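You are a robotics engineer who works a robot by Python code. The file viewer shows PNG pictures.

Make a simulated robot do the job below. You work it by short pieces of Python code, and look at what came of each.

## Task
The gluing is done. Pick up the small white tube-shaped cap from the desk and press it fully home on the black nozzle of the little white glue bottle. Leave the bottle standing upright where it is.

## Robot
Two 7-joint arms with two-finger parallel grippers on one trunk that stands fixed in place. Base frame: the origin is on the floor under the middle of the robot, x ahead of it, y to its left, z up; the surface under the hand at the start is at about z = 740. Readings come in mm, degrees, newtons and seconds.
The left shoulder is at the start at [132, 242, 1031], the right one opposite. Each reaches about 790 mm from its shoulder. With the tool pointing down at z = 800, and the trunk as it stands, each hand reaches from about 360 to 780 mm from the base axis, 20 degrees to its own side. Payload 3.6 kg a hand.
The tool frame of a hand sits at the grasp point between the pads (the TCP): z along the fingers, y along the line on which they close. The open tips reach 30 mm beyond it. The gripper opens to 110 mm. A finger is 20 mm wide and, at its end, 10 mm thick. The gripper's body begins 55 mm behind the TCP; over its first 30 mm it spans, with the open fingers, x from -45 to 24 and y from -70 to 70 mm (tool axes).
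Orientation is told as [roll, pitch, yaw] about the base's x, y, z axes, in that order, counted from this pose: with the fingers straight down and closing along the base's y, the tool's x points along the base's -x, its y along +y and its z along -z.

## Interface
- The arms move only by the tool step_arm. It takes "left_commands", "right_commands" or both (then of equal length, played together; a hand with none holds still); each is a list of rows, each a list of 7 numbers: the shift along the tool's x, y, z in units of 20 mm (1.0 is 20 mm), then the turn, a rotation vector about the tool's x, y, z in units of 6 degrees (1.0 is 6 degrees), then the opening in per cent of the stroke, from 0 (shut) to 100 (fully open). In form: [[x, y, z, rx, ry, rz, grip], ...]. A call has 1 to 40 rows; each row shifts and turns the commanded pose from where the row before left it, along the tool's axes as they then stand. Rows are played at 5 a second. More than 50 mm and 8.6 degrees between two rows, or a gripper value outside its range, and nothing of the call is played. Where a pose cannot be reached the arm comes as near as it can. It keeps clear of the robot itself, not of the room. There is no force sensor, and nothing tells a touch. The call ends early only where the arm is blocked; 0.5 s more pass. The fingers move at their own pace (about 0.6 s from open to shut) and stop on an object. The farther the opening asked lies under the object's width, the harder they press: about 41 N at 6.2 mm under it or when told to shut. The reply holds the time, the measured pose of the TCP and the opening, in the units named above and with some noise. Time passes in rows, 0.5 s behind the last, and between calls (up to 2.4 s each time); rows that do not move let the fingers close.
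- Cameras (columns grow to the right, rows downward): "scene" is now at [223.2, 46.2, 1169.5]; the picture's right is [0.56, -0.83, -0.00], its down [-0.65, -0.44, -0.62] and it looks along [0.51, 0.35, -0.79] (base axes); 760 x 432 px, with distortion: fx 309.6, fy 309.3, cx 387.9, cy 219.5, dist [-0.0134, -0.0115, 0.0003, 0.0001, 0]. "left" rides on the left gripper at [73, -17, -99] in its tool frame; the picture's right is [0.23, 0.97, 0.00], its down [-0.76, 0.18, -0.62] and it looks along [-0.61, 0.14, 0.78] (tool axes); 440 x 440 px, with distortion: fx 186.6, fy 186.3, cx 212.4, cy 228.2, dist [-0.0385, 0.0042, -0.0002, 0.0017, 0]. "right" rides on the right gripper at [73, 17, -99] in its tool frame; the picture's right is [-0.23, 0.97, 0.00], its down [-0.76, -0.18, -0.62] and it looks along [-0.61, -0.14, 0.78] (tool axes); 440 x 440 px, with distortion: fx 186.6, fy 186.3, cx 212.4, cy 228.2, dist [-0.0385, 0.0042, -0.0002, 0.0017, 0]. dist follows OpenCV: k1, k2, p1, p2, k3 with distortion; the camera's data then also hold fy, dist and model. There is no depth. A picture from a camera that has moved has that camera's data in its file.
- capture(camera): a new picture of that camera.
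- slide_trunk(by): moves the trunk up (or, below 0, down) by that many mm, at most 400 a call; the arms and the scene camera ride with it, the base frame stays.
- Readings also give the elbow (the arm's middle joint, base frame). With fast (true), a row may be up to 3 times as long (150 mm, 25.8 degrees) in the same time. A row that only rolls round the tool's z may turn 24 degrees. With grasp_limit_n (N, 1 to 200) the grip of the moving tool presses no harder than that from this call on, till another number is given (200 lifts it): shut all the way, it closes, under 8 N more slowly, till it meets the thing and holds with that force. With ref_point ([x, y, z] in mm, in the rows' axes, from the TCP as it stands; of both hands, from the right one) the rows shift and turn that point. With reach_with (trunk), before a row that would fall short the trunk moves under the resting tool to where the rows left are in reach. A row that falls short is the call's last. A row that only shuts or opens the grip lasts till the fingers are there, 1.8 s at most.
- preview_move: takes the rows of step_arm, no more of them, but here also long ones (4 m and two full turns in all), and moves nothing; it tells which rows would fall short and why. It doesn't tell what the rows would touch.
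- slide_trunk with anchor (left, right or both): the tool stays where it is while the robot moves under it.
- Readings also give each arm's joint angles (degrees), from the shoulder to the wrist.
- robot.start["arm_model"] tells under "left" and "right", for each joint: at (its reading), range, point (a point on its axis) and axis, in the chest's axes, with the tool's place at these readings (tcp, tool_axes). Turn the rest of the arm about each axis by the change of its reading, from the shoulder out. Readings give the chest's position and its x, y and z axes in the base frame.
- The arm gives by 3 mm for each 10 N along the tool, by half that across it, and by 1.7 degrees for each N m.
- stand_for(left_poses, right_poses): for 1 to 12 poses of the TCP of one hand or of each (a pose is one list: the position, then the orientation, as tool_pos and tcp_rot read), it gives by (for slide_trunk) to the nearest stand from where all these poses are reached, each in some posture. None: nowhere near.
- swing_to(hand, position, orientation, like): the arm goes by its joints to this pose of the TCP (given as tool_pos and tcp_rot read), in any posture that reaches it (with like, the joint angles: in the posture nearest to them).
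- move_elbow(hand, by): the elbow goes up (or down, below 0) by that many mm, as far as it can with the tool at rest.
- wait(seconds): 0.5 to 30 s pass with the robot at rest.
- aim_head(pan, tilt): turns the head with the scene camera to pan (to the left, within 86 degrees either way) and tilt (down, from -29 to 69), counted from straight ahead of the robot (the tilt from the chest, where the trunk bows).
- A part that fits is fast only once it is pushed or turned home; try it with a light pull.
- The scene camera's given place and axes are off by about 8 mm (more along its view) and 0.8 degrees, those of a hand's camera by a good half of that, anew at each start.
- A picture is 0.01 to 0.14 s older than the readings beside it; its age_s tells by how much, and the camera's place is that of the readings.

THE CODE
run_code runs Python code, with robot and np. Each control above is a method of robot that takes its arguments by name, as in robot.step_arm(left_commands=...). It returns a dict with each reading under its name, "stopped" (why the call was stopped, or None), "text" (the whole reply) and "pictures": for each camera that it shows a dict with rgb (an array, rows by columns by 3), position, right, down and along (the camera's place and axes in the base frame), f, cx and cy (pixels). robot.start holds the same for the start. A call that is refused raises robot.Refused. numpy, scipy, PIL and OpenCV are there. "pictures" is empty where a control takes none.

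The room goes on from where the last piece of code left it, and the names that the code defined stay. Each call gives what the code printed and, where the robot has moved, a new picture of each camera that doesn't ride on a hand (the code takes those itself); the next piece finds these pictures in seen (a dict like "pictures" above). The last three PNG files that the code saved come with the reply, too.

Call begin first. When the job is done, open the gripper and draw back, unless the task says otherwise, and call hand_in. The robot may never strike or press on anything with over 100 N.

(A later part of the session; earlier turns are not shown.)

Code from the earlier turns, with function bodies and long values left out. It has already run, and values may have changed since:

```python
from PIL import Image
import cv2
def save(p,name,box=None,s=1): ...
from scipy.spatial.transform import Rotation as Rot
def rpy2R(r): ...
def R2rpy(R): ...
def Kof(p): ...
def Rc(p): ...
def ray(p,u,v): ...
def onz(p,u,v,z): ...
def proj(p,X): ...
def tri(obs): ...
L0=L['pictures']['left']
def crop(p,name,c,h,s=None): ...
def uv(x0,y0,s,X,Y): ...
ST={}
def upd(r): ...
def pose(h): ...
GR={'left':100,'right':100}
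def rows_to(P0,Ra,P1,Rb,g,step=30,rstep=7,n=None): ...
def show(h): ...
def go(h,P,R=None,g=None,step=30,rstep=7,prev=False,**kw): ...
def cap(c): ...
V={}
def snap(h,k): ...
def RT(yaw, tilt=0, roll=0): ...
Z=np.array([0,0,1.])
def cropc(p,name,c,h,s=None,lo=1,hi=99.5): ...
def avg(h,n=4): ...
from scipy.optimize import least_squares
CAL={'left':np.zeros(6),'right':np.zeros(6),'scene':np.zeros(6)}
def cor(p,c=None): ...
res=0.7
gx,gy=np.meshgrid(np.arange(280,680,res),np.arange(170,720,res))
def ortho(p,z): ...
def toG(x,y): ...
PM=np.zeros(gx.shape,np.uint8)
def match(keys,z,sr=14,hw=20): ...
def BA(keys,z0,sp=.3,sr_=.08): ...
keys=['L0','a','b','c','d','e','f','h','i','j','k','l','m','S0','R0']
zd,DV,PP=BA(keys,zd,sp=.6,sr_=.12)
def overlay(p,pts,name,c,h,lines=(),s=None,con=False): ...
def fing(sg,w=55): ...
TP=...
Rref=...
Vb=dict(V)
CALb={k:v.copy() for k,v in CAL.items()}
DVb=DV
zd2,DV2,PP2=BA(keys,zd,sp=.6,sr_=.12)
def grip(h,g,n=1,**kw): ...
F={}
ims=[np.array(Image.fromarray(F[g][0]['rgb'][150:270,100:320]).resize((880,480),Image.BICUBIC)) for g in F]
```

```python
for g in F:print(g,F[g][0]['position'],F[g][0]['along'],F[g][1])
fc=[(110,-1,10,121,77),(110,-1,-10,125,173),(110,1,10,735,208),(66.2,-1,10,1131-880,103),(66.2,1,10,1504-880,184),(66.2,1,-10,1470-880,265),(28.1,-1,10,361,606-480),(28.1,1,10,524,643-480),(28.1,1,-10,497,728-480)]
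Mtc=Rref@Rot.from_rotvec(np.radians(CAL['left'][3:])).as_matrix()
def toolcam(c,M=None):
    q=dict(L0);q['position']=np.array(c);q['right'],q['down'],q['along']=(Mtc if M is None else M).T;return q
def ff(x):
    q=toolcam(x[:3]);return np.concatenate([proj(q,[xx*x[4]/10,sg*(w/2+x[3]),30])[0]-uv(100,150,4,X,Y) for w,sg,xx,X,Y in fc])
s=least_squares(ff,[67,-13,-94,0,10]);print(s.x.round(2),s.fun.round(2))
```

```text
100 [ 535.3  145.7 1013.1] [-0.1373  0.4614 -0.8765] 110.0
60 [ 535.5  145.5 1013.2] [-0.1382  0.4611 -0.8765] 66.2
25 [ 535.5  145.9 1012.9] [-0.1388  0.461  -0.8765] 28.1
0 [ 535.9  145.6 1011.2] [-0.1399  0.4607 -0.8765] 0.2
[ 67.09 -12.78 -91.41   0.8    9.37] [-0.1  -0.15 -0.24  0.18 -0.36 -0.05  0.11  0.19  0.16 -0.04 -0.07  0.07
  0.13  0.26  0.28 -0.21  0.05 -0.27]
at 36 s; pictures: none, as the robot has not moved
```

```python
def C(k):return cor(V[k],CAL[V[k]['cam']]+DV.get(k,0))
def cyl_lines(p,A,Bp,r,r2=None):
    A=np.array(A,float);Bp=np.array(Bp,float);r2=r if r2 is None else r2
    a=(Bp-A)/np.linalg.norm(Bp-A);w=np.array(p['position'])-A;w-=a*(w@a);d=np.linalg.norm(w);w/=d;s=np.cross(a,w)
    t=np.linspace(0,2*np.pi,40)[:,None];circ=np.cos(t)*w+np.sin(t)*s
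    c=r/d;out=[proj(p,A+r*circ),proj(p,Bp+r2*circ)]
    for sg in(1,-1):
        n=c*w+sg*np.sqrt(1-c*c)*s;out.append(proj(p,np.linspace(A+r*n,Bp+r2*n,8)))
    return out
cA,r1=tri([(C('a'),212.5,173.5),(C('b'),172.5,125.5),(C('c'),251,145)]);cB,r2=tri([(C('a'),239.5,163),(C('b'),204,110),(C('c'),283.5,131.5)])
print(cA,r1,cB,r2)
cA[2]=cB[2]=750
def panel(ks,objs,c,h,name='a.png',s=None,ncol=3):
    ims=[]
    for k in ks:
        p=C(k) if isinstance(k,str) else k;ls=[(l,(255,255,0)) for o in objs for l in cyl_lines(p,*o)]
        dist=np.linalg.norm(p['position']-c);hh=int(h*p['f']/dist)
        im=overlay(p,[],None,proj(p,c)[0],hh,ls,s=max(1,int(round(500/(2*hh)))),con=True);ims.append(cv2.resize(im,(500,500),interpolation=cv2.INTER_CUBIC))
    while len(ims)%ncol:ims.append(ims[0]*0)
    Image.fromarray(np.vstack([np.hstack(ims[i:i+ncol]) for i in range(0,len(ims),ncol)])).save(name)
panel('bcfglm',[(cA,cB,5.8)],(cA+cB)/2,36)
print(tri([(C('f'),*uv(79,152,8,353,780)),(C('d'),139.5,213.5),(C('h'),163,225),(C('m'),164,5)]))
go('left',[540,450,920],RT(126,-30),prev=True)
```

```text
[650.75652784 346.31735916 748.967248  ] [array([ 0.73, -0.19]), array([-0.56,  0.04]), array([-0.36,  0.19])] [623.83942482 383.5441856  749.24097011] [array([ 0.35, -0.17]), array([-0.31,  0.01]), array([-0.15,  0.21])]
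(array([580.99835822, 327.73042066, 835.33227592]), [array([-0.32, -1.1 ]), array([-0.75,  0.01]), array([-3.61, -0.55]), array([-8.99,  1.1 ])])
every row is in reach
at 36 s; pictures: scene, a.png
```

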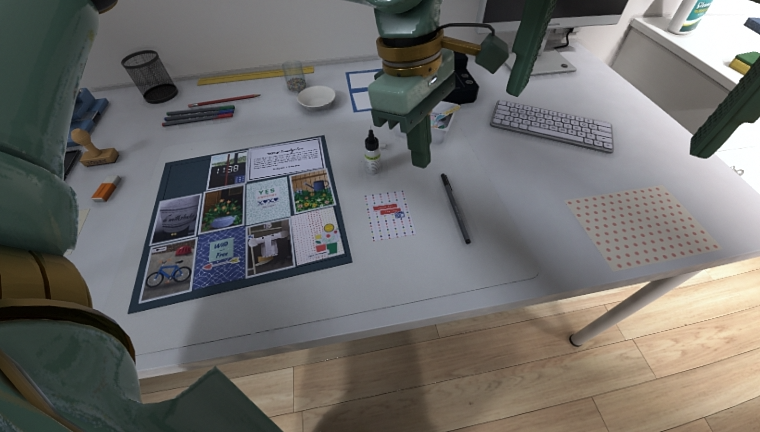

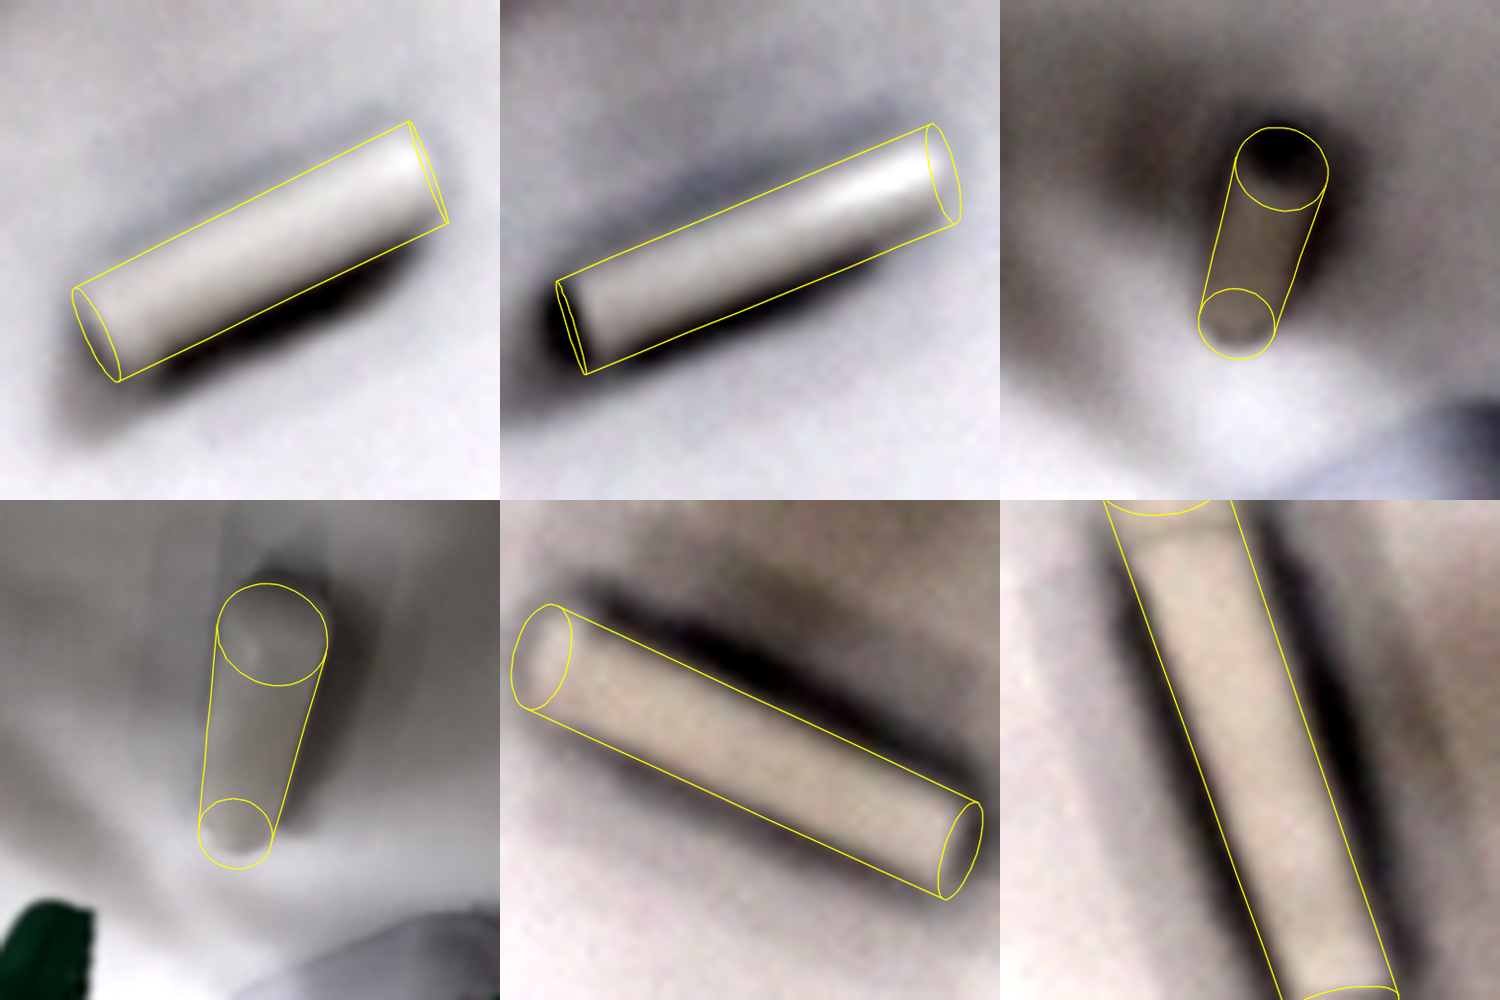

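```python
cA=np.array([650.0,347.3,749.6]);cB=np.array([623.8,383.6,749.6]);fv=(cA-cB)/np.linalg.norm(cA-cB);nv=np.cross(Z,fv);hd=np.degrees(np.arctan2(fv[1],fv[0]));print(hd,nv)
RG=RT(hd+180,-30);print(RG)
go('left',[510,300,945],RT(70,-10),g=30)
go('left',[540,450,930],RT(90,-30))
go('left',[560,450,900],RG)
PG=cB+8*fv;PG[2]=743.8+31+1
go('left',PG-70*RG[:,2]+10*Z,RG)
snap('left','n');save(V['n'],'b.png',s=2)
panel('n',[(cA,cB,5.65)],(cA+cB)/2,45,ncol=1)
```

```text
-54.17963953398326 [ 0.8108559   0.58524586 -0.        ]
[[ 0.50683778 -0.8108559   0.29262293]
 [-0.70222181 -0.58524586 -0.40542795]
 [ 0.5         0.         -0.8660254 ]]
left [509.0, 299.4, 944.3] [-0.3, 9.9, 69.7] w 33.1 j [136.7, 61.5, -108.1, 105.6, 148.6, -108.8, 147.2] el [288.7, 502.3, 1109.2] stopped None
left [538.5, 451.8, 930.7] [0.2, 30.0, 90.3] w 33.1 j [129.3, 71.5, -107.0, 74.6, 163.0, -113.8, 132.2] el [251.9, 530.2, 1069.8] stopped None
left [560.6, 448.2, 898.9] [0.2, 29.7, 125.9] w 33.1 j [127.3, 79.0, -106.8, 88.6, 139.9, -84.7, 156.2] el [216.0, 543.7, 1055.2] stopped None
left [608.2, 406.8, 847.9] [-0.2, 30.2, 125.5] w 33.1 j [119.6, 69.0, -110.1, 83.8, 136.6, -69.7, 150.8] el [265.7, 523.4, 1053.4] stopped None
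at 41 s; pictures: scene, b.png, a.png
```

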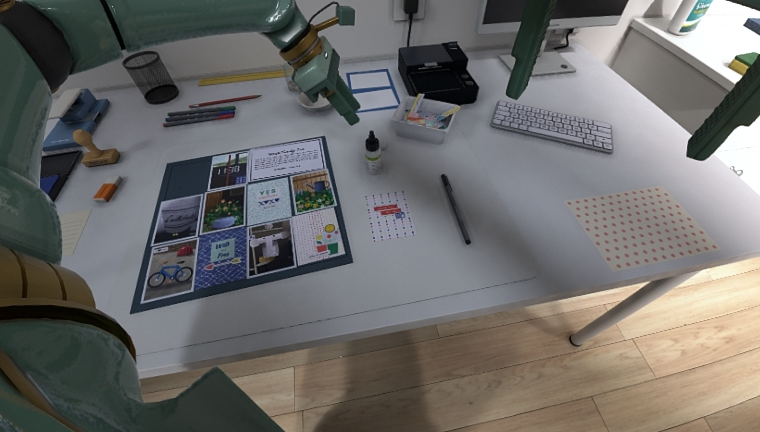

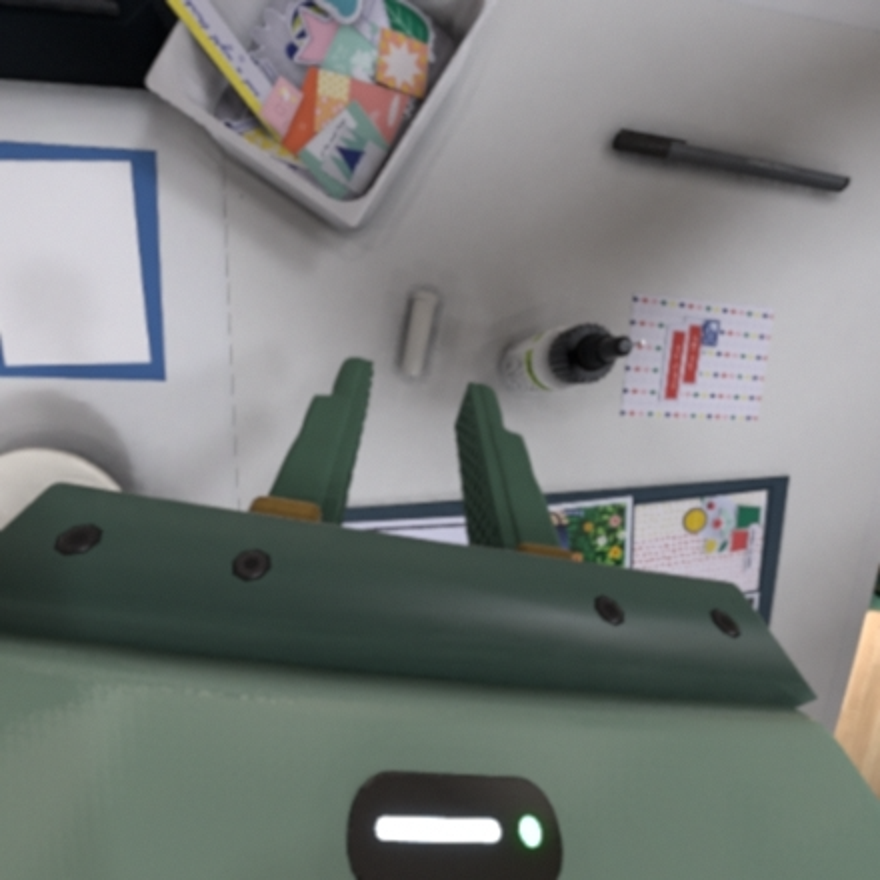

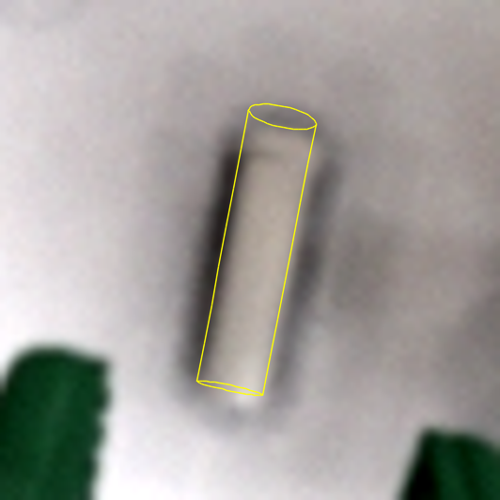

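```python
ZD=zd;print(ZD)
# reference mosaic
num=np.zeros(gx.shape);den=np.zeros(gx.shape)
for k in ['a','b','c','d','e','h','i','j','k','l','m','L0']:
    p=C(k);g,m=ortho(p,ZD);d2=(gx-p['position'][0])**2+(gy-p['position'][1])**2+(ZD-p['position'][2])**2
    w=np.minimum(cv2.distanceTransform(m,cv2.DIST_L2,3),20)*((p['position'][2]-ZD)/d2**1.5*1e5)**3
    num+=w*g;den+=w
MOS=(num/np.maximum(den,1e-9)).astype(np.float32);MG=cv2.GaussianBlur(MOS,(0,0),1.5)
hw=18
MP=cv2.goodFeaturesToTrack(MG,300,0.01,14,mask=cv2.erode((den>0).astype(np.uint8),np.ones((41,41),np.uint8),borderValue=0)*PM,blockSize=15)[:,0].astype(int);print(len(MP))
def loc(p0,sp=1.,sr_=.2,verbose=True,sr=12):
    p=cor(p0);dv=np.zeros(6)
    for it in range(2):
        q=dict(p);q['cam']='x';g,m=ortho(q,ZD);G=cv2.GaussianBlur(g,(0,0),1.5);X=[];U=[];H=hw+sr
        for x,y in MP:
            if y-H<0 or x-H<0 or y+H+1>gx.shape[0] or x+H+1>gx.shape[1] or m[y-hw-2:y+hw+3,x-hw-2:x+hw+3].min()==0:continue
            c=cv2.matchTemplate(G[y-H:y+H+1,x-H:x+H+1],MG[y-hw:y+hw+1,x-hw:x+hw+1],cv2.TM_CCOEFF_NORMED)
            j,i=np.unravel_index(c.argmax(),c.shape)
            if c[j,i]<.88 or min(i,j)==0 or max(i,j)==2*sr:continue
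            d=c[j-1:j+2,i-1:i+2].astype(float);gg=np.array([d[1,2]-d[1,0],d[2,1]-d[0,1]])/2;hxy=(d[2,2]+d[0,0]-d[0,2]-d[2,0])/4
            s=-np.linalg.solve([[d[1,2]+d[1,0]-2*d[1,1],hxy],[hxy,d[2,1]+d[0,1]-2*d[1,1]]],gg)
            if abs(s).max()>1:continue
            X.append([280+x*res,170+y*res,ZD]);U.append(proj(p,[280+(x+i-sr+s[0])*res,170+(y+j-sr+s[1])*res,ZD])[0])
        if len(X)<3:print('loc: too few',len(X));return cor(p0)
        f=lambda v:np.r_[((proj(cor(p0,CAL[p0['cam']]+v),X)-U)/.25).ravel(),v/([sp]*3+[sr_]*3)]
        s=least_squares(f,dv,loss='soft_l1',f_scale=2);dv=s.x;p=cor(p0,CAL[p0['cam']]+dv)
    if verbose:print('loc n',len(X),'dv',dv.round(2),'sd',np.sqrt(np.diag(np.linalg.inv(s.jac.T@s.jac))).round(2),'med',np.median(abs(s.fun[:-6]))*.25)
    return p
CT=np.array([67.1,-12.8,-92.3])
def tool_from_cam(p):
    Rt=Rc(p)@Mtc.T;return p['position']-Rt@CT,Rt
pn=loc(V['n']);P,Rt=tool_from_cam(pn);print(P,R2rpy(Rt))
go('left',PG+22*Z-8*fv,RG,step=15);snap('left','o');po=loc(V['o']);P,Rt=tool_from_cam(po);print(P,R2rpy(Rt),PG+22*Z-8*fv)
save(V['o'],'b.png',s=2)
panel([pn,po],[(cA,cB,5.65)],(cA+cB)/2,45,ncol=2)
```

```text
744.2300208746011
239
loc n 58 dv [-0.05  2.51 -0.99  1.24  0.06  0.15] sd [0.34 0.59 0.39 0.1  0.09 0.06] med 0.11664246049315352
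[606.99133333 407.00597625 848.46847826] [ -0.33152274  31.30662534 125.56003326]
left [624.3, 383.6, 797.5] [-0.3, 30.1, 126.1] w 33.1 j [112.4, 64.0, -110.1, 81.2, 133.6, -60.7, 148.1] el [292.5, 507.5, 1037.5] stopped None
loc n 33 dv [0.52 1.88 0.07 1.18 0.17 0.14] sd [0.39 0.66 0.52 0.1  0.11 0.1 ] med 0.2062089715034432
[624.10494467 383.67612242 798.80552691] [ -0.1507349   31.39468888 126.12246668] [623.8 383.6 797.8]
at 42 s; pictures: scene, b.png, a.png
```

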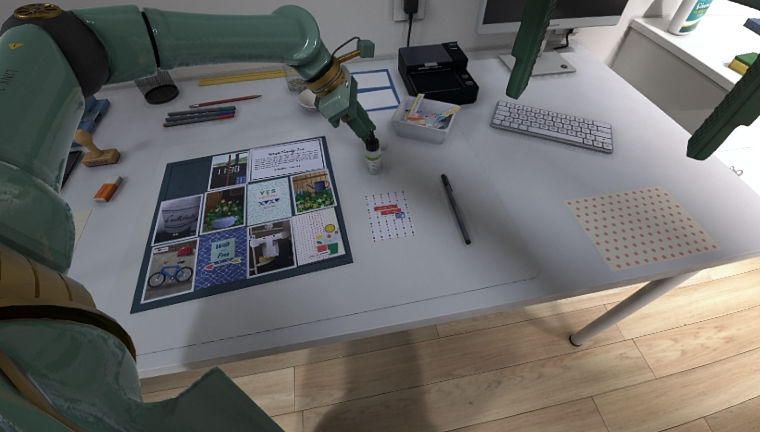

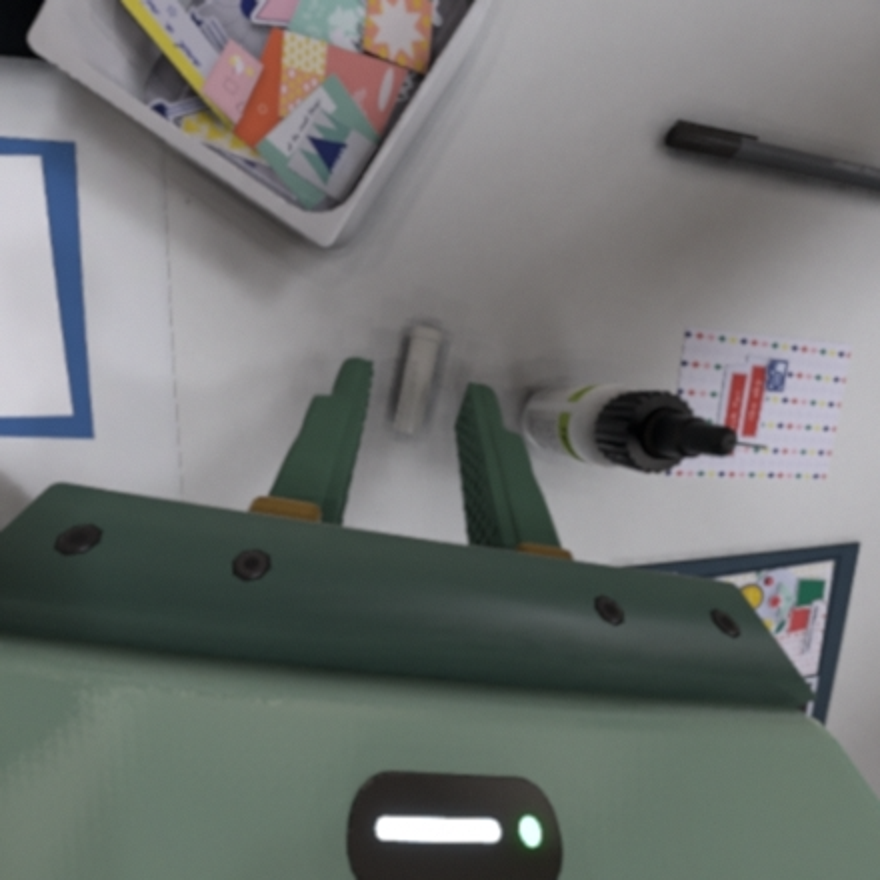

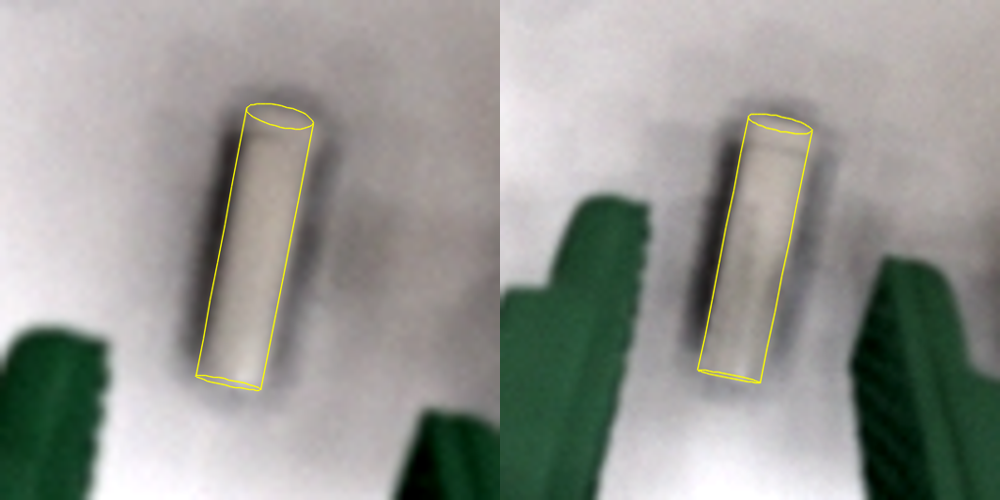

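```python
def rel(h,d,rv=(0,0,0),step=5,g=None,ref=None,n=None,hold=1,**kw):
    # d, rv in base frame (mm, deg); ref: point in tool frame that is shifted and turned
    P,Rt=pose(h);d=np.array(d,float);Rb=Rot.from_rotvec(np.radians(rv)).as_matrix()@Rt
    P1=P+d
    if ref is not None:P1=P1+Rt@ref-Rb@ref
    if g is None:g=GR[h]
    GR[h]=g
    rows=rows_to(P,Rt,P1,Rb,g,step,3,n)+[[0,0,0,0,0,0,g]]*hold
    r=upd(robot.step_arm(**{h+'_commands':rows},**kw));show(h)
    if r['stopped']:print(r['text'])
    return r
rel('left',7*fv-18*Z,step=6)
snap('left','p');pp=loc(V['p']);P,Rt=tool_from_cam(pp);print(P,R2rpy(Rt),PG)
save(V['p'],'b.png',s=2)
panel([pp],[(cA,cB,5.65)],(cA+cB)/2,45,ncol=1)
```

```text
left [627.7, 379.4, 779.1] [-0.3, 30.1, 126.1] w 33.1 j [109.6, 62.4, -109.8, 79.7, 133.1, -58.1, 146.5] el [298.2, 505.8, 1032.1] stopped None
loc n 20 dv [0.05 0.57 0.81 0.92 0.16 0.28] sd [0.46 0.67 0.58 0.11 0.13 0.11] med 0.1365562145814181
[628.8120018  376.79273971 780.16292729] [ -0.13185865  31.14637268 125.89985075] [628.48196684 377.11315281 775.8       ]
at 43 s; pictures: scene, b.png, a.png
```

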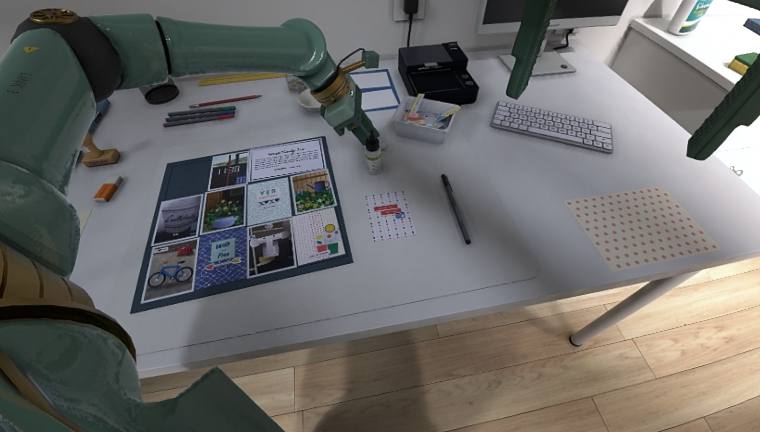

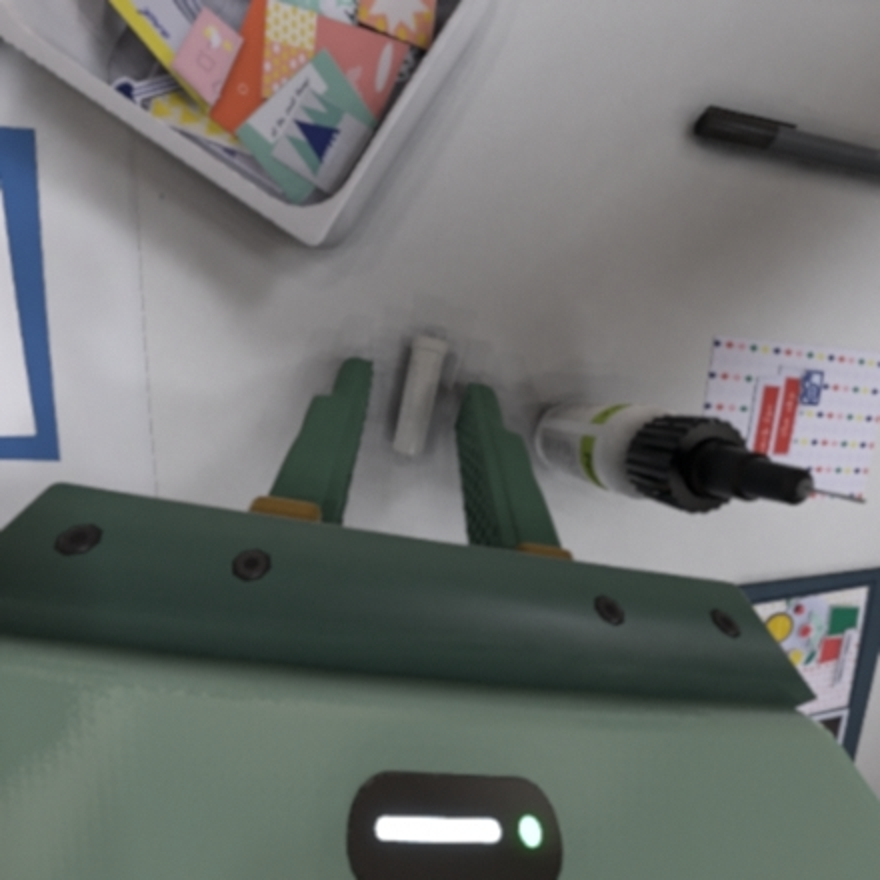

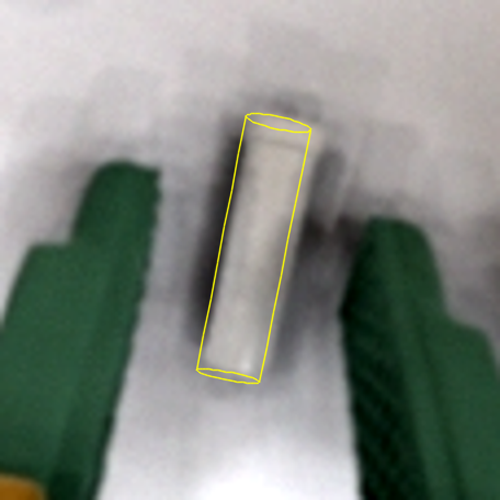

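```python
for d in (-0.6*nv-2.5*Z,-2.3*Z):
    rel('left',d);snap('left','q');pq=loc(V['q']);P,Rt=tool_from_cam(pq);print(P,R2rpy(Rt))
grip('left',16,3)
snap('left','r')
grip('left',0,8,grasp_limit_n=25)
snap('left','s')
ims=[overlay(V[k],[],None,(210,200),45,s=6,con=True) for k in 'qrs'];Image.fromarray(np.hstack(ims)).save('a.png')
```

```text
left [628.7, 377.2, 778.6] [-0.3, 30.1, 126.1] w 33.1 j [109.4, 62.3, -109.8, 79.7, 132.9, -57.8, 146.4] el [303.0, 505.2, 1027.9] stopped None
loc n 20 dv [-0.31  0.48  0.36  0.99  0.14  0.35] sd [0.45 0.67 0.56 0.11 0.13 0.11] med 0.18111144915570776
[628.48424091 376.23592599 778.16211936] [-1.09171228e-01  3.11636296e+01  1.25909195e+02]
left [628.6, 377.1, 774.9] [-0.3, 30.1, 126.0] w 33.1 j [109.0, 62.1, -109.7, 79.5, 132.9, -57.4, 146.1] el [298.7, 504.1, 1025.9] stopped None
loc n 18 dv [0.87 0.15 0.55 0.98 0.03 0.24] sd [0.51 0.68 0.57 0.12 0.14 0.11] med 0.15582347879526992
[628.96874261 376.26848929 776.01607664] [ -0.28156667  31.18788687 125.87223374]
left [627.2, 377.6, 774.9] [-0.3, 30.1, 126.1] w 18.0 j [109.0, 62.3, -109.7, 79.7, 132.9, -57.4, 146.1] el [296.9, 505.3, 1031.5] stopped None
left [628.5, 378.4, 774.9] [-0.1, 30.1, 126.2] w 10.3 j [108.9, 62.1, -109.6, 79.3, 133.1, -57.7, 146.1] el [299.2, 504.7, 1026.8] stopped None
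at 48 s; pictures: scene, a.png
```

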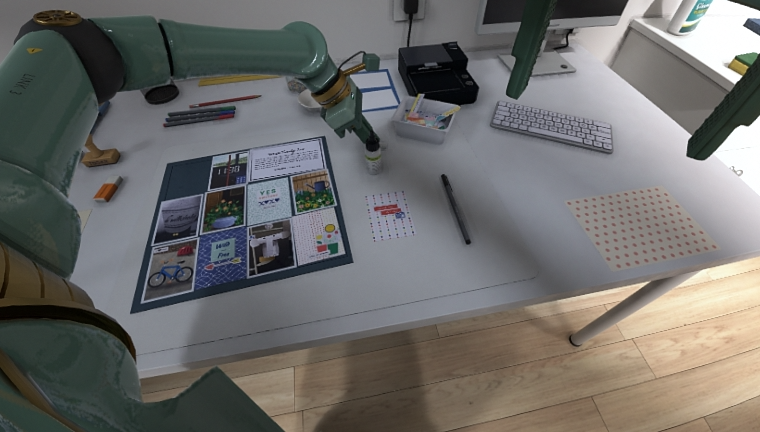

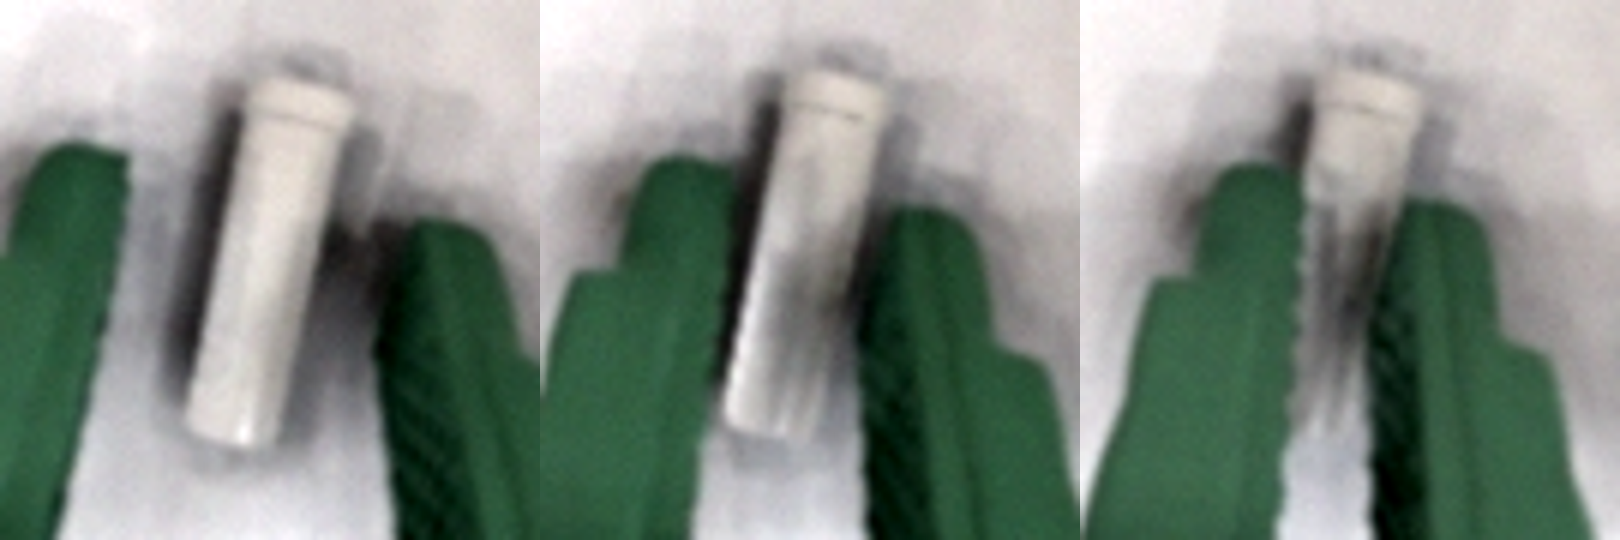

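```python
rel('left',15*Z-4*fv,step=5);snap('left','t')
rel('left',70*Z-60*fv,step=15);snap('left','u')
ims=[overlay(V[k],[],None,(210,200),45,s=6,con=True) for k in 'stu'];Image.fromarray(np.hstack(ims)).save('a.png')
```

```text
left [624.4, 381.4, 790.3] [-0.1, 30.1, 126.2] w 10.3 j [110.8, 63.6, -109.3, 80.9, 133.1, -59.9, 147.8] el [292.7, 508.2, 1031.2] stopped None
left [589.6, 429.9, 858.3] [-0.2, 30.1, 126.1] w 10.2 j [119.1, 73.3, -106.4, 84.9, 137.0, -74.6, 151.6] el [244.8, 530.9, 1049.3] stopped None
at 51 s; pictures: scene, a.png
```

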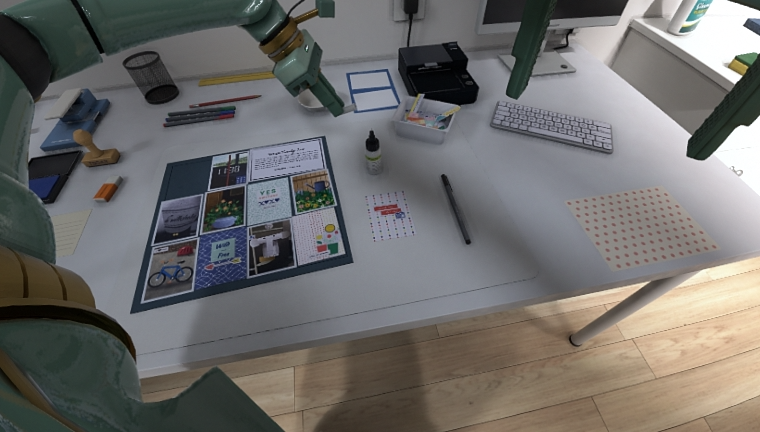

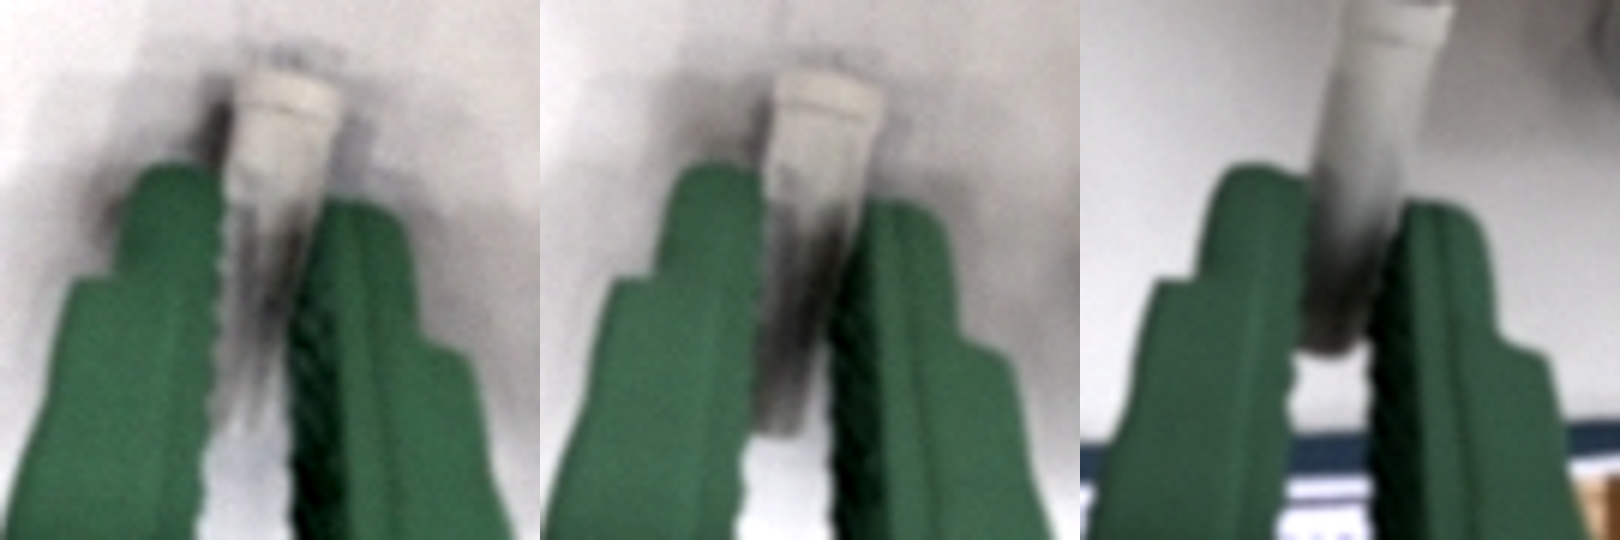

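```python
snap('left','v');s1=cap('scene')
ims=[overlay(V[k],[],None,(210,190),45,s=6,con=True) for k in 'tuv'];Image.fromarray(np.hstack(ims)).save('a.png')
crop(s1,'b.png',(342,105),25)
```

```text
b.png origin 317 80 scale 18  (u=x0+(X+.5)/s-.5)
at 51 s; pictures: a.png, b.png
```

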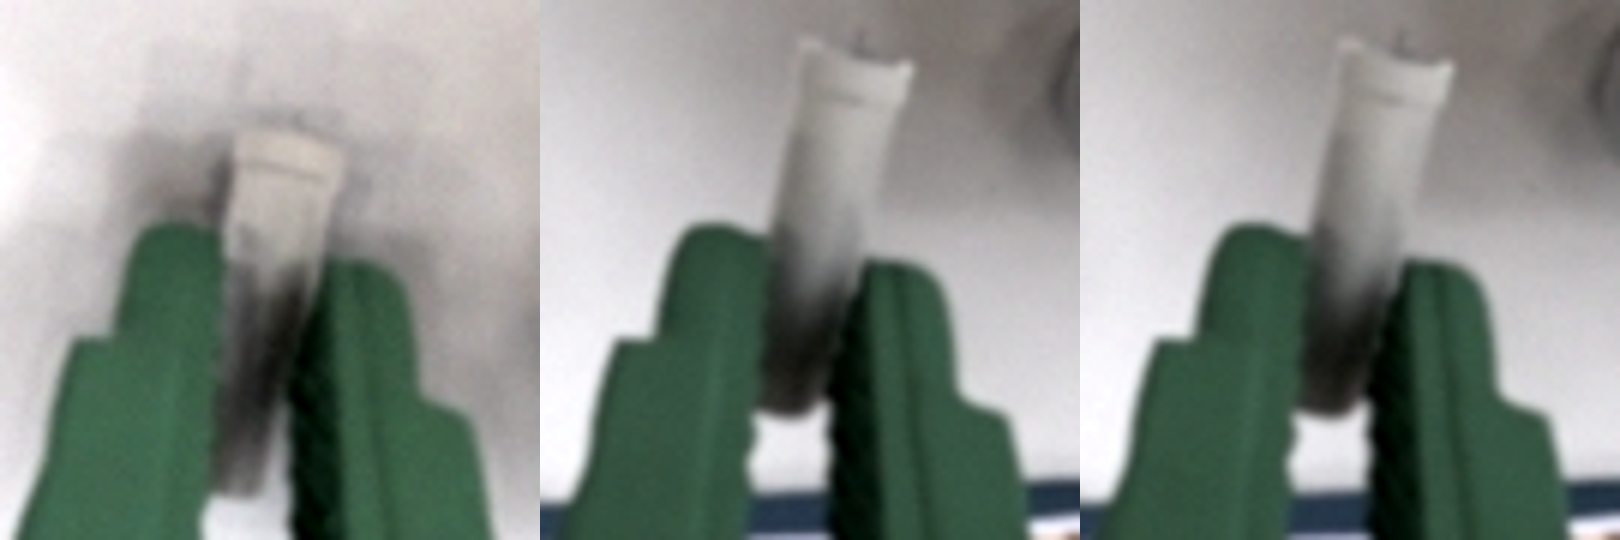

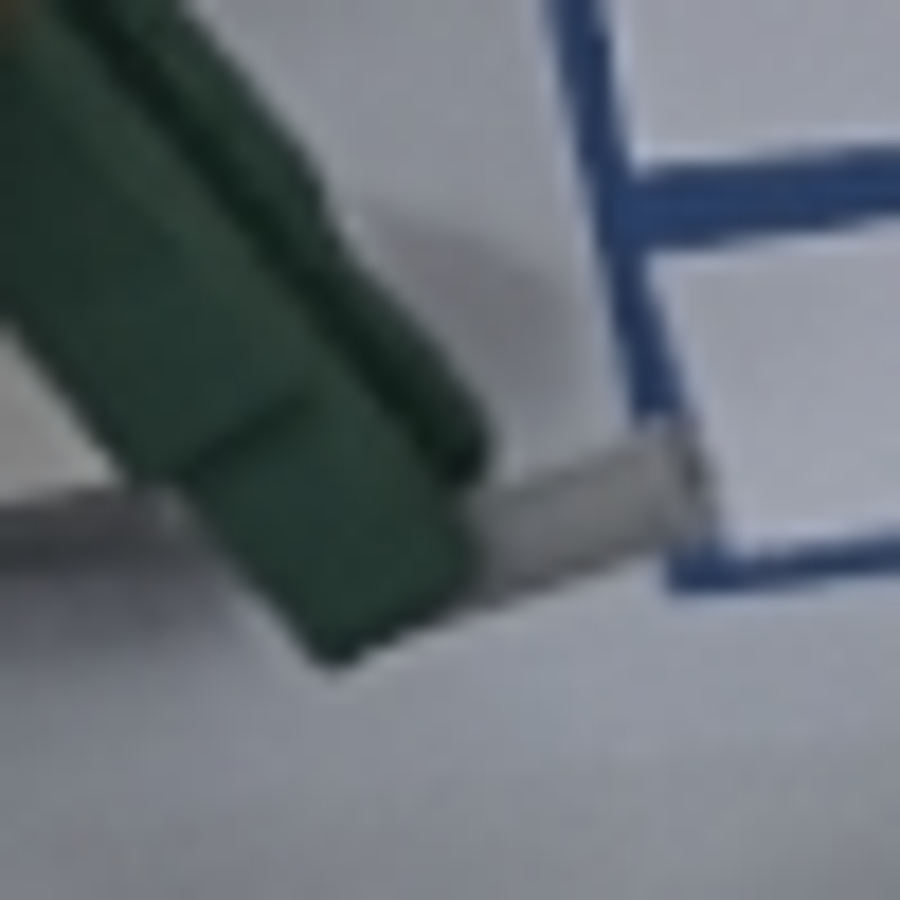

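```python
upd(robot.wait(seconds=.5));show('left');snap('left','w');s2=cap('scene');s2['cam']='scene';s1['cam']='scene'
ims=[overlay(V[k],[],None,(210,190),45,s=8,con=True) for k in 'vw'];Image.fromarray(np.hstack(ims)).save('a.png')
pw=loc(V['w']);ps=loc(s2,sp=3,sr_=.5);P,Rt=tool_from_cam(pw);print(P,R2rpy(Rt))
E,r=tri([(pw,*uv(165,145,6,1396-1080,50)),(ps,*uv(317,80,18,690,480))]);print(E,r,Rt.T@(E-P))
crop(s2,'b.png',(342,105),25)
```

```text
left [589.7, 429.8, 858.1] [-0.2, 30.1, 126.1] w 10.2 j [119.1, 73.3, -106.4, 84.9, 137.0, -74.6, 151.6] el [246.4, 532.0, 1046.6] stopped None
loc n 70 dv [ 0.28  1.79 -0.44  1.02  0.02  0.13] sd [0.31 0.46 0.36 0.08 0.08 0.04] med 0.12097381289466114
loc n 204 dv [-0.02 -0.28  0.32 -0.01 -0.02 -0.03] sd [0.39 0.43 0.29 0.04 0.04 0.02] med 0.08379669857031047
[589.59115233 429.53613431 860.43130528] [ -0.18411424  31.08150314 126.0549233 ]
[616.59787347 393.12835987 843.02060999] [array([0.  , 0.03]), array([ 0.01, -0.  ])] [29.83514984 -0.28197749 38.31396399]
b.png origin 317 80 scale 18  (u=x0+(X+.5)/s-.5)
at 52 s; pictures: scene, a.png, b.png
```

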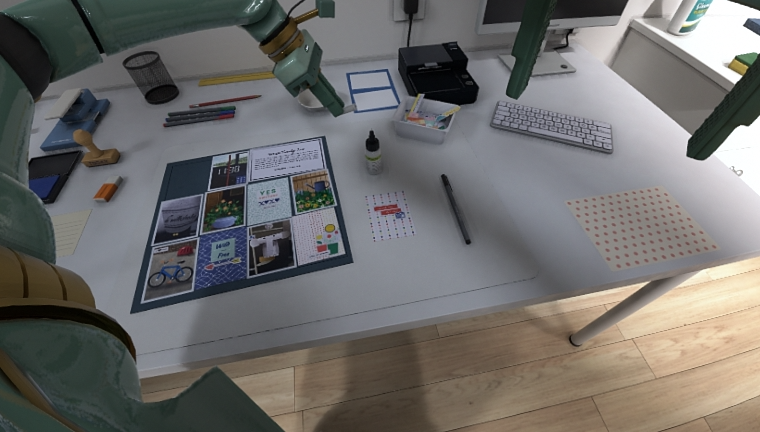

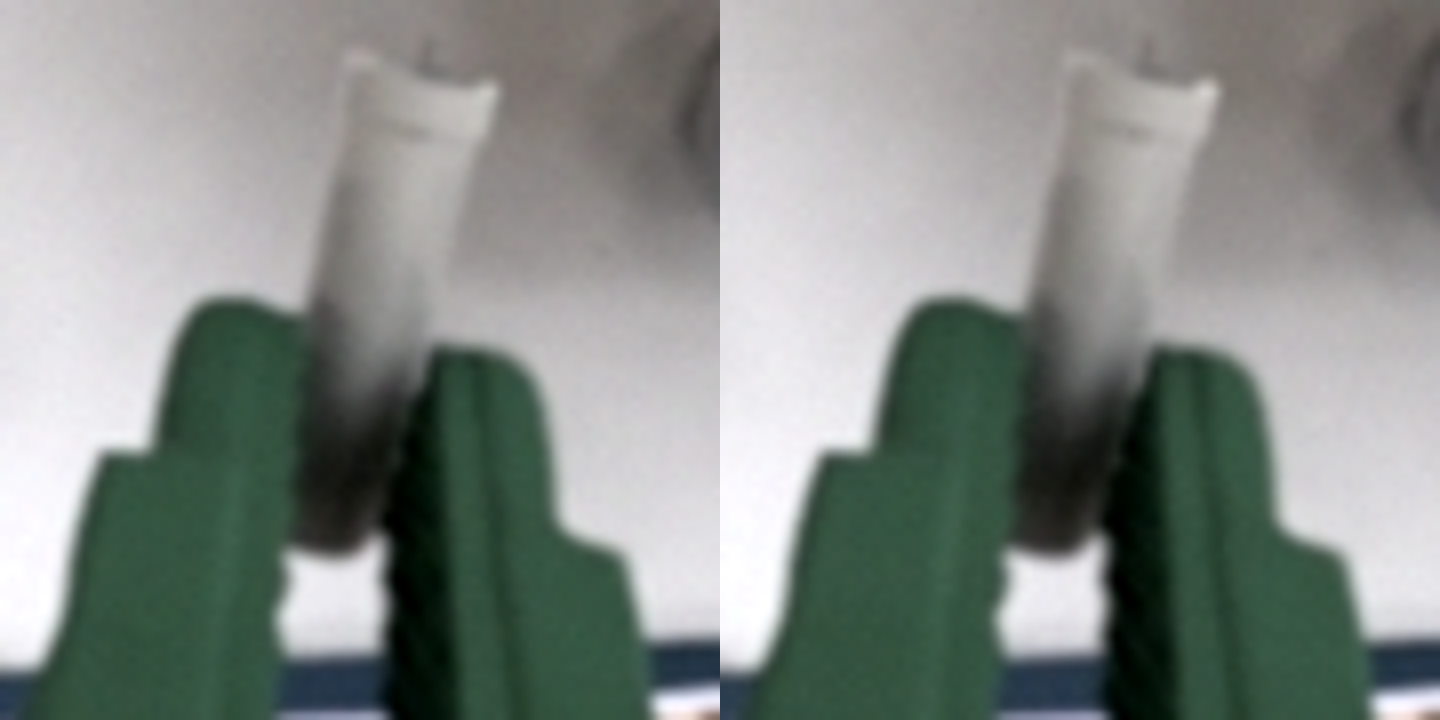

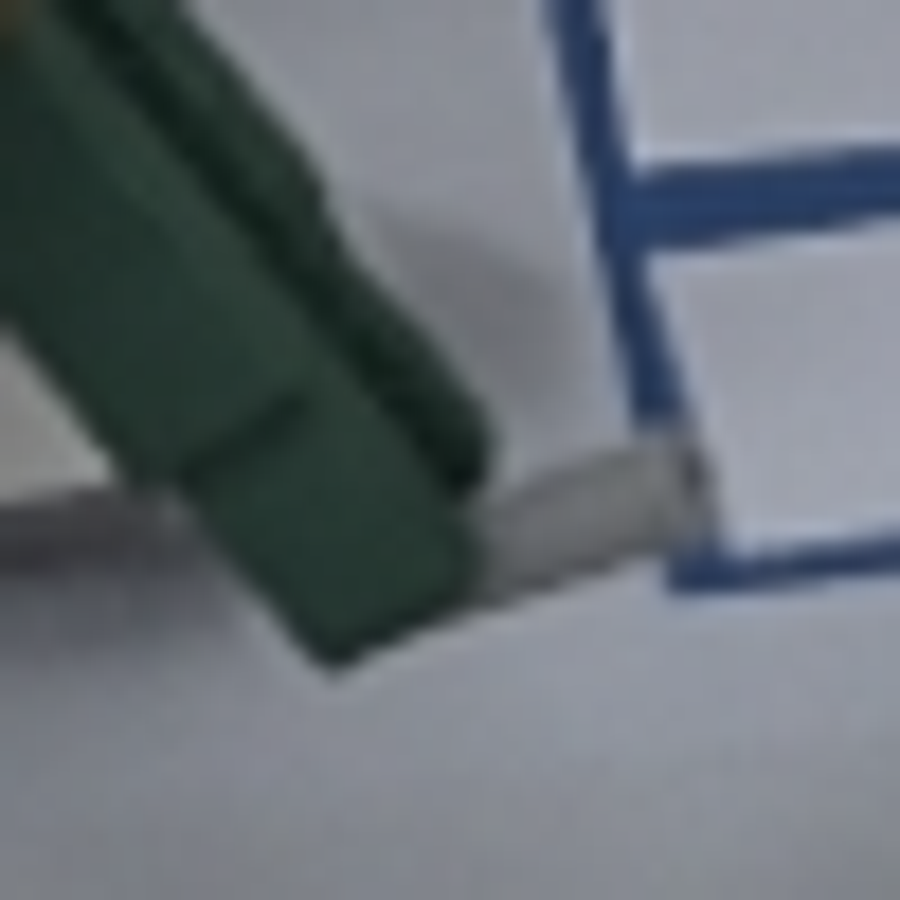

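```python
rel('left',-40*fv,step=6)
P,Rt=pose('left')
rows=[[0,0,0,0,0,1.0,0]]*30
print(robot.preview_move(left_commands=rows[:10])['text'])
upd(robot.step_arm(left_commands=[[0,0,0,0,0,.5,0]]*2+rows[:9]));show('left');snap('left','x')
ims=[overlay(V[k],[],None,(210,190),45,s=8,con=True) for k in 'wx'];Image.fromarray(np.hstack(ims)).save('a.png')
```

```text
left [566.6, 461.4, 859.7] [-0.2, 30.1, 126.1] w 10.2 j [119.0, 78.1, -105.4, 84.9, 138.6, -78.0, 148.5] el [219.8, 543.0, 1046.0] stopped None
every row is in reach
left [568.8, 462.7, 860.4] [-26.6, 14.3, 62.7] w 10.2 j [115.5, 78.2, -101.0, 84.9, 137.9, -79.3, 89.4] el [220.7, 544.1, 1039.7] stopped None
at 57 s; pictures: scene, a.png
```

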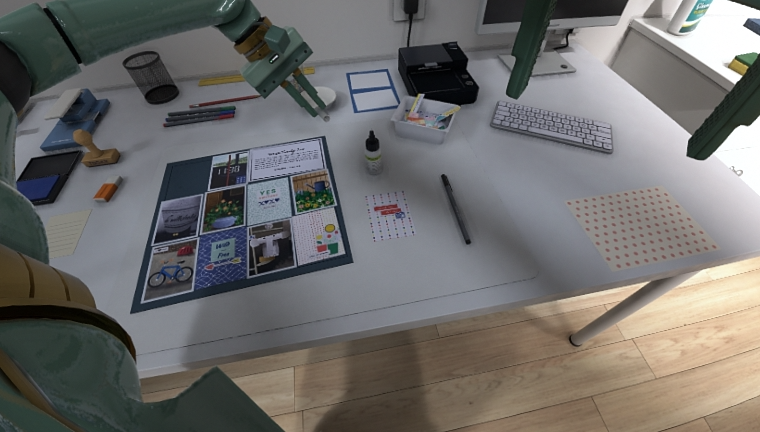

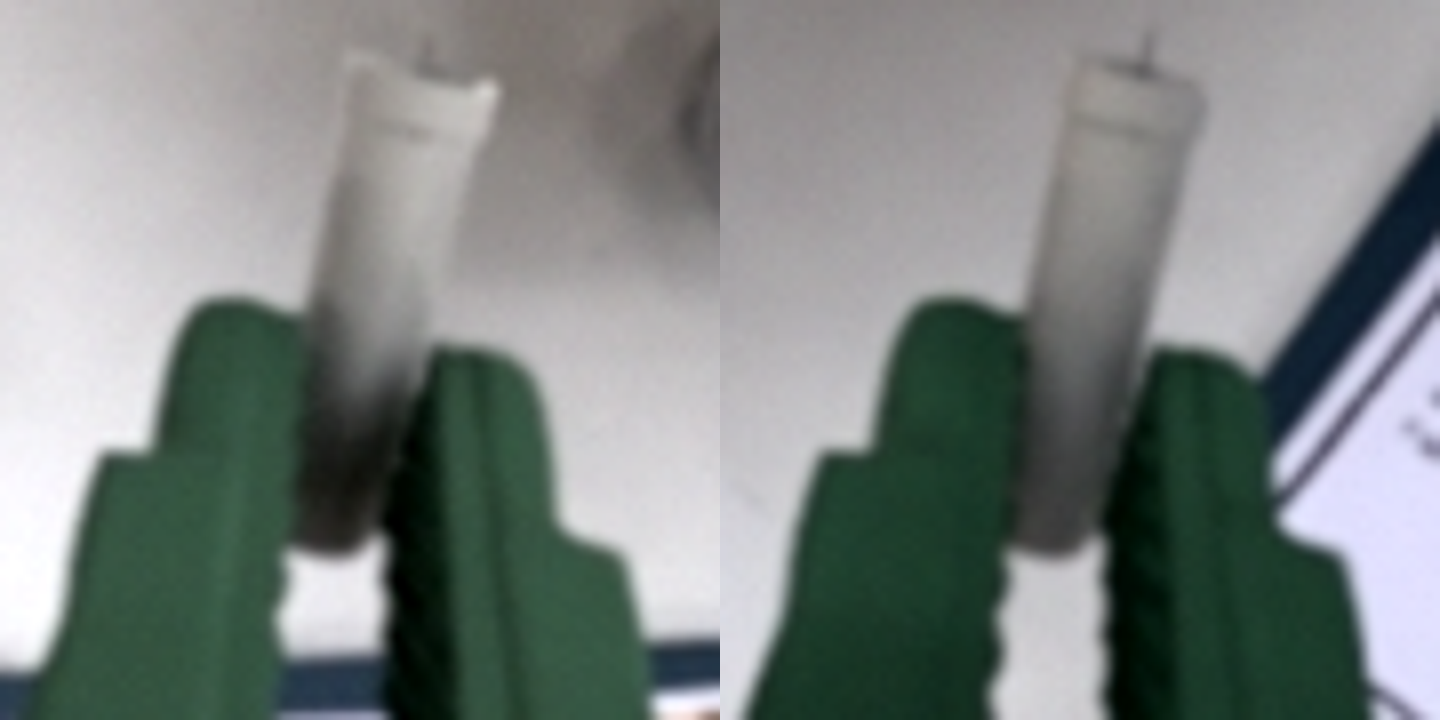

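```python
upd(robot.step_arm(left_commands=[[0,0,0,0,0,.5,0]]+[[0,0,0,0,0,1.0,0]]*19+[[0,0,0,0,0,.5,0]]));show('left');snap('left','y')
go('left',[545,400,905],RT(hd,70),step=8,rstep=3,prev=True)
go('left',[545,400,905],RT(hd,70),step=8,rstep=3);snap('left','z')
ims=[overlay(V[k],[],None,(210,190),45,s=6,con=True) for k in 'xyz'];Image.fromarray(np.hstack(ims)).save('a.png')
save(V['z'],'b.png',s=2)
```

```text
left [568.8, 462.8, 860.4] [0.2, -30.1, -54.2] w 10.2 j [99.6, 77.8, -83.1, 84.1, 135.2, -82.1, -28.9] el [219.5, 539.3, 1031.7] stopped None
every row is in reach
left [543.3, 397.7, 904.8] [-0.5, -70.1, -53.1] w 10.2 j [23.1, 52.3, 18.8, 98.2, 135.0, -86.9, -28.4] el [173.2, 494.0, 861.7] stopped None
at 66 s; pictures: scene, a.png, b.png
```

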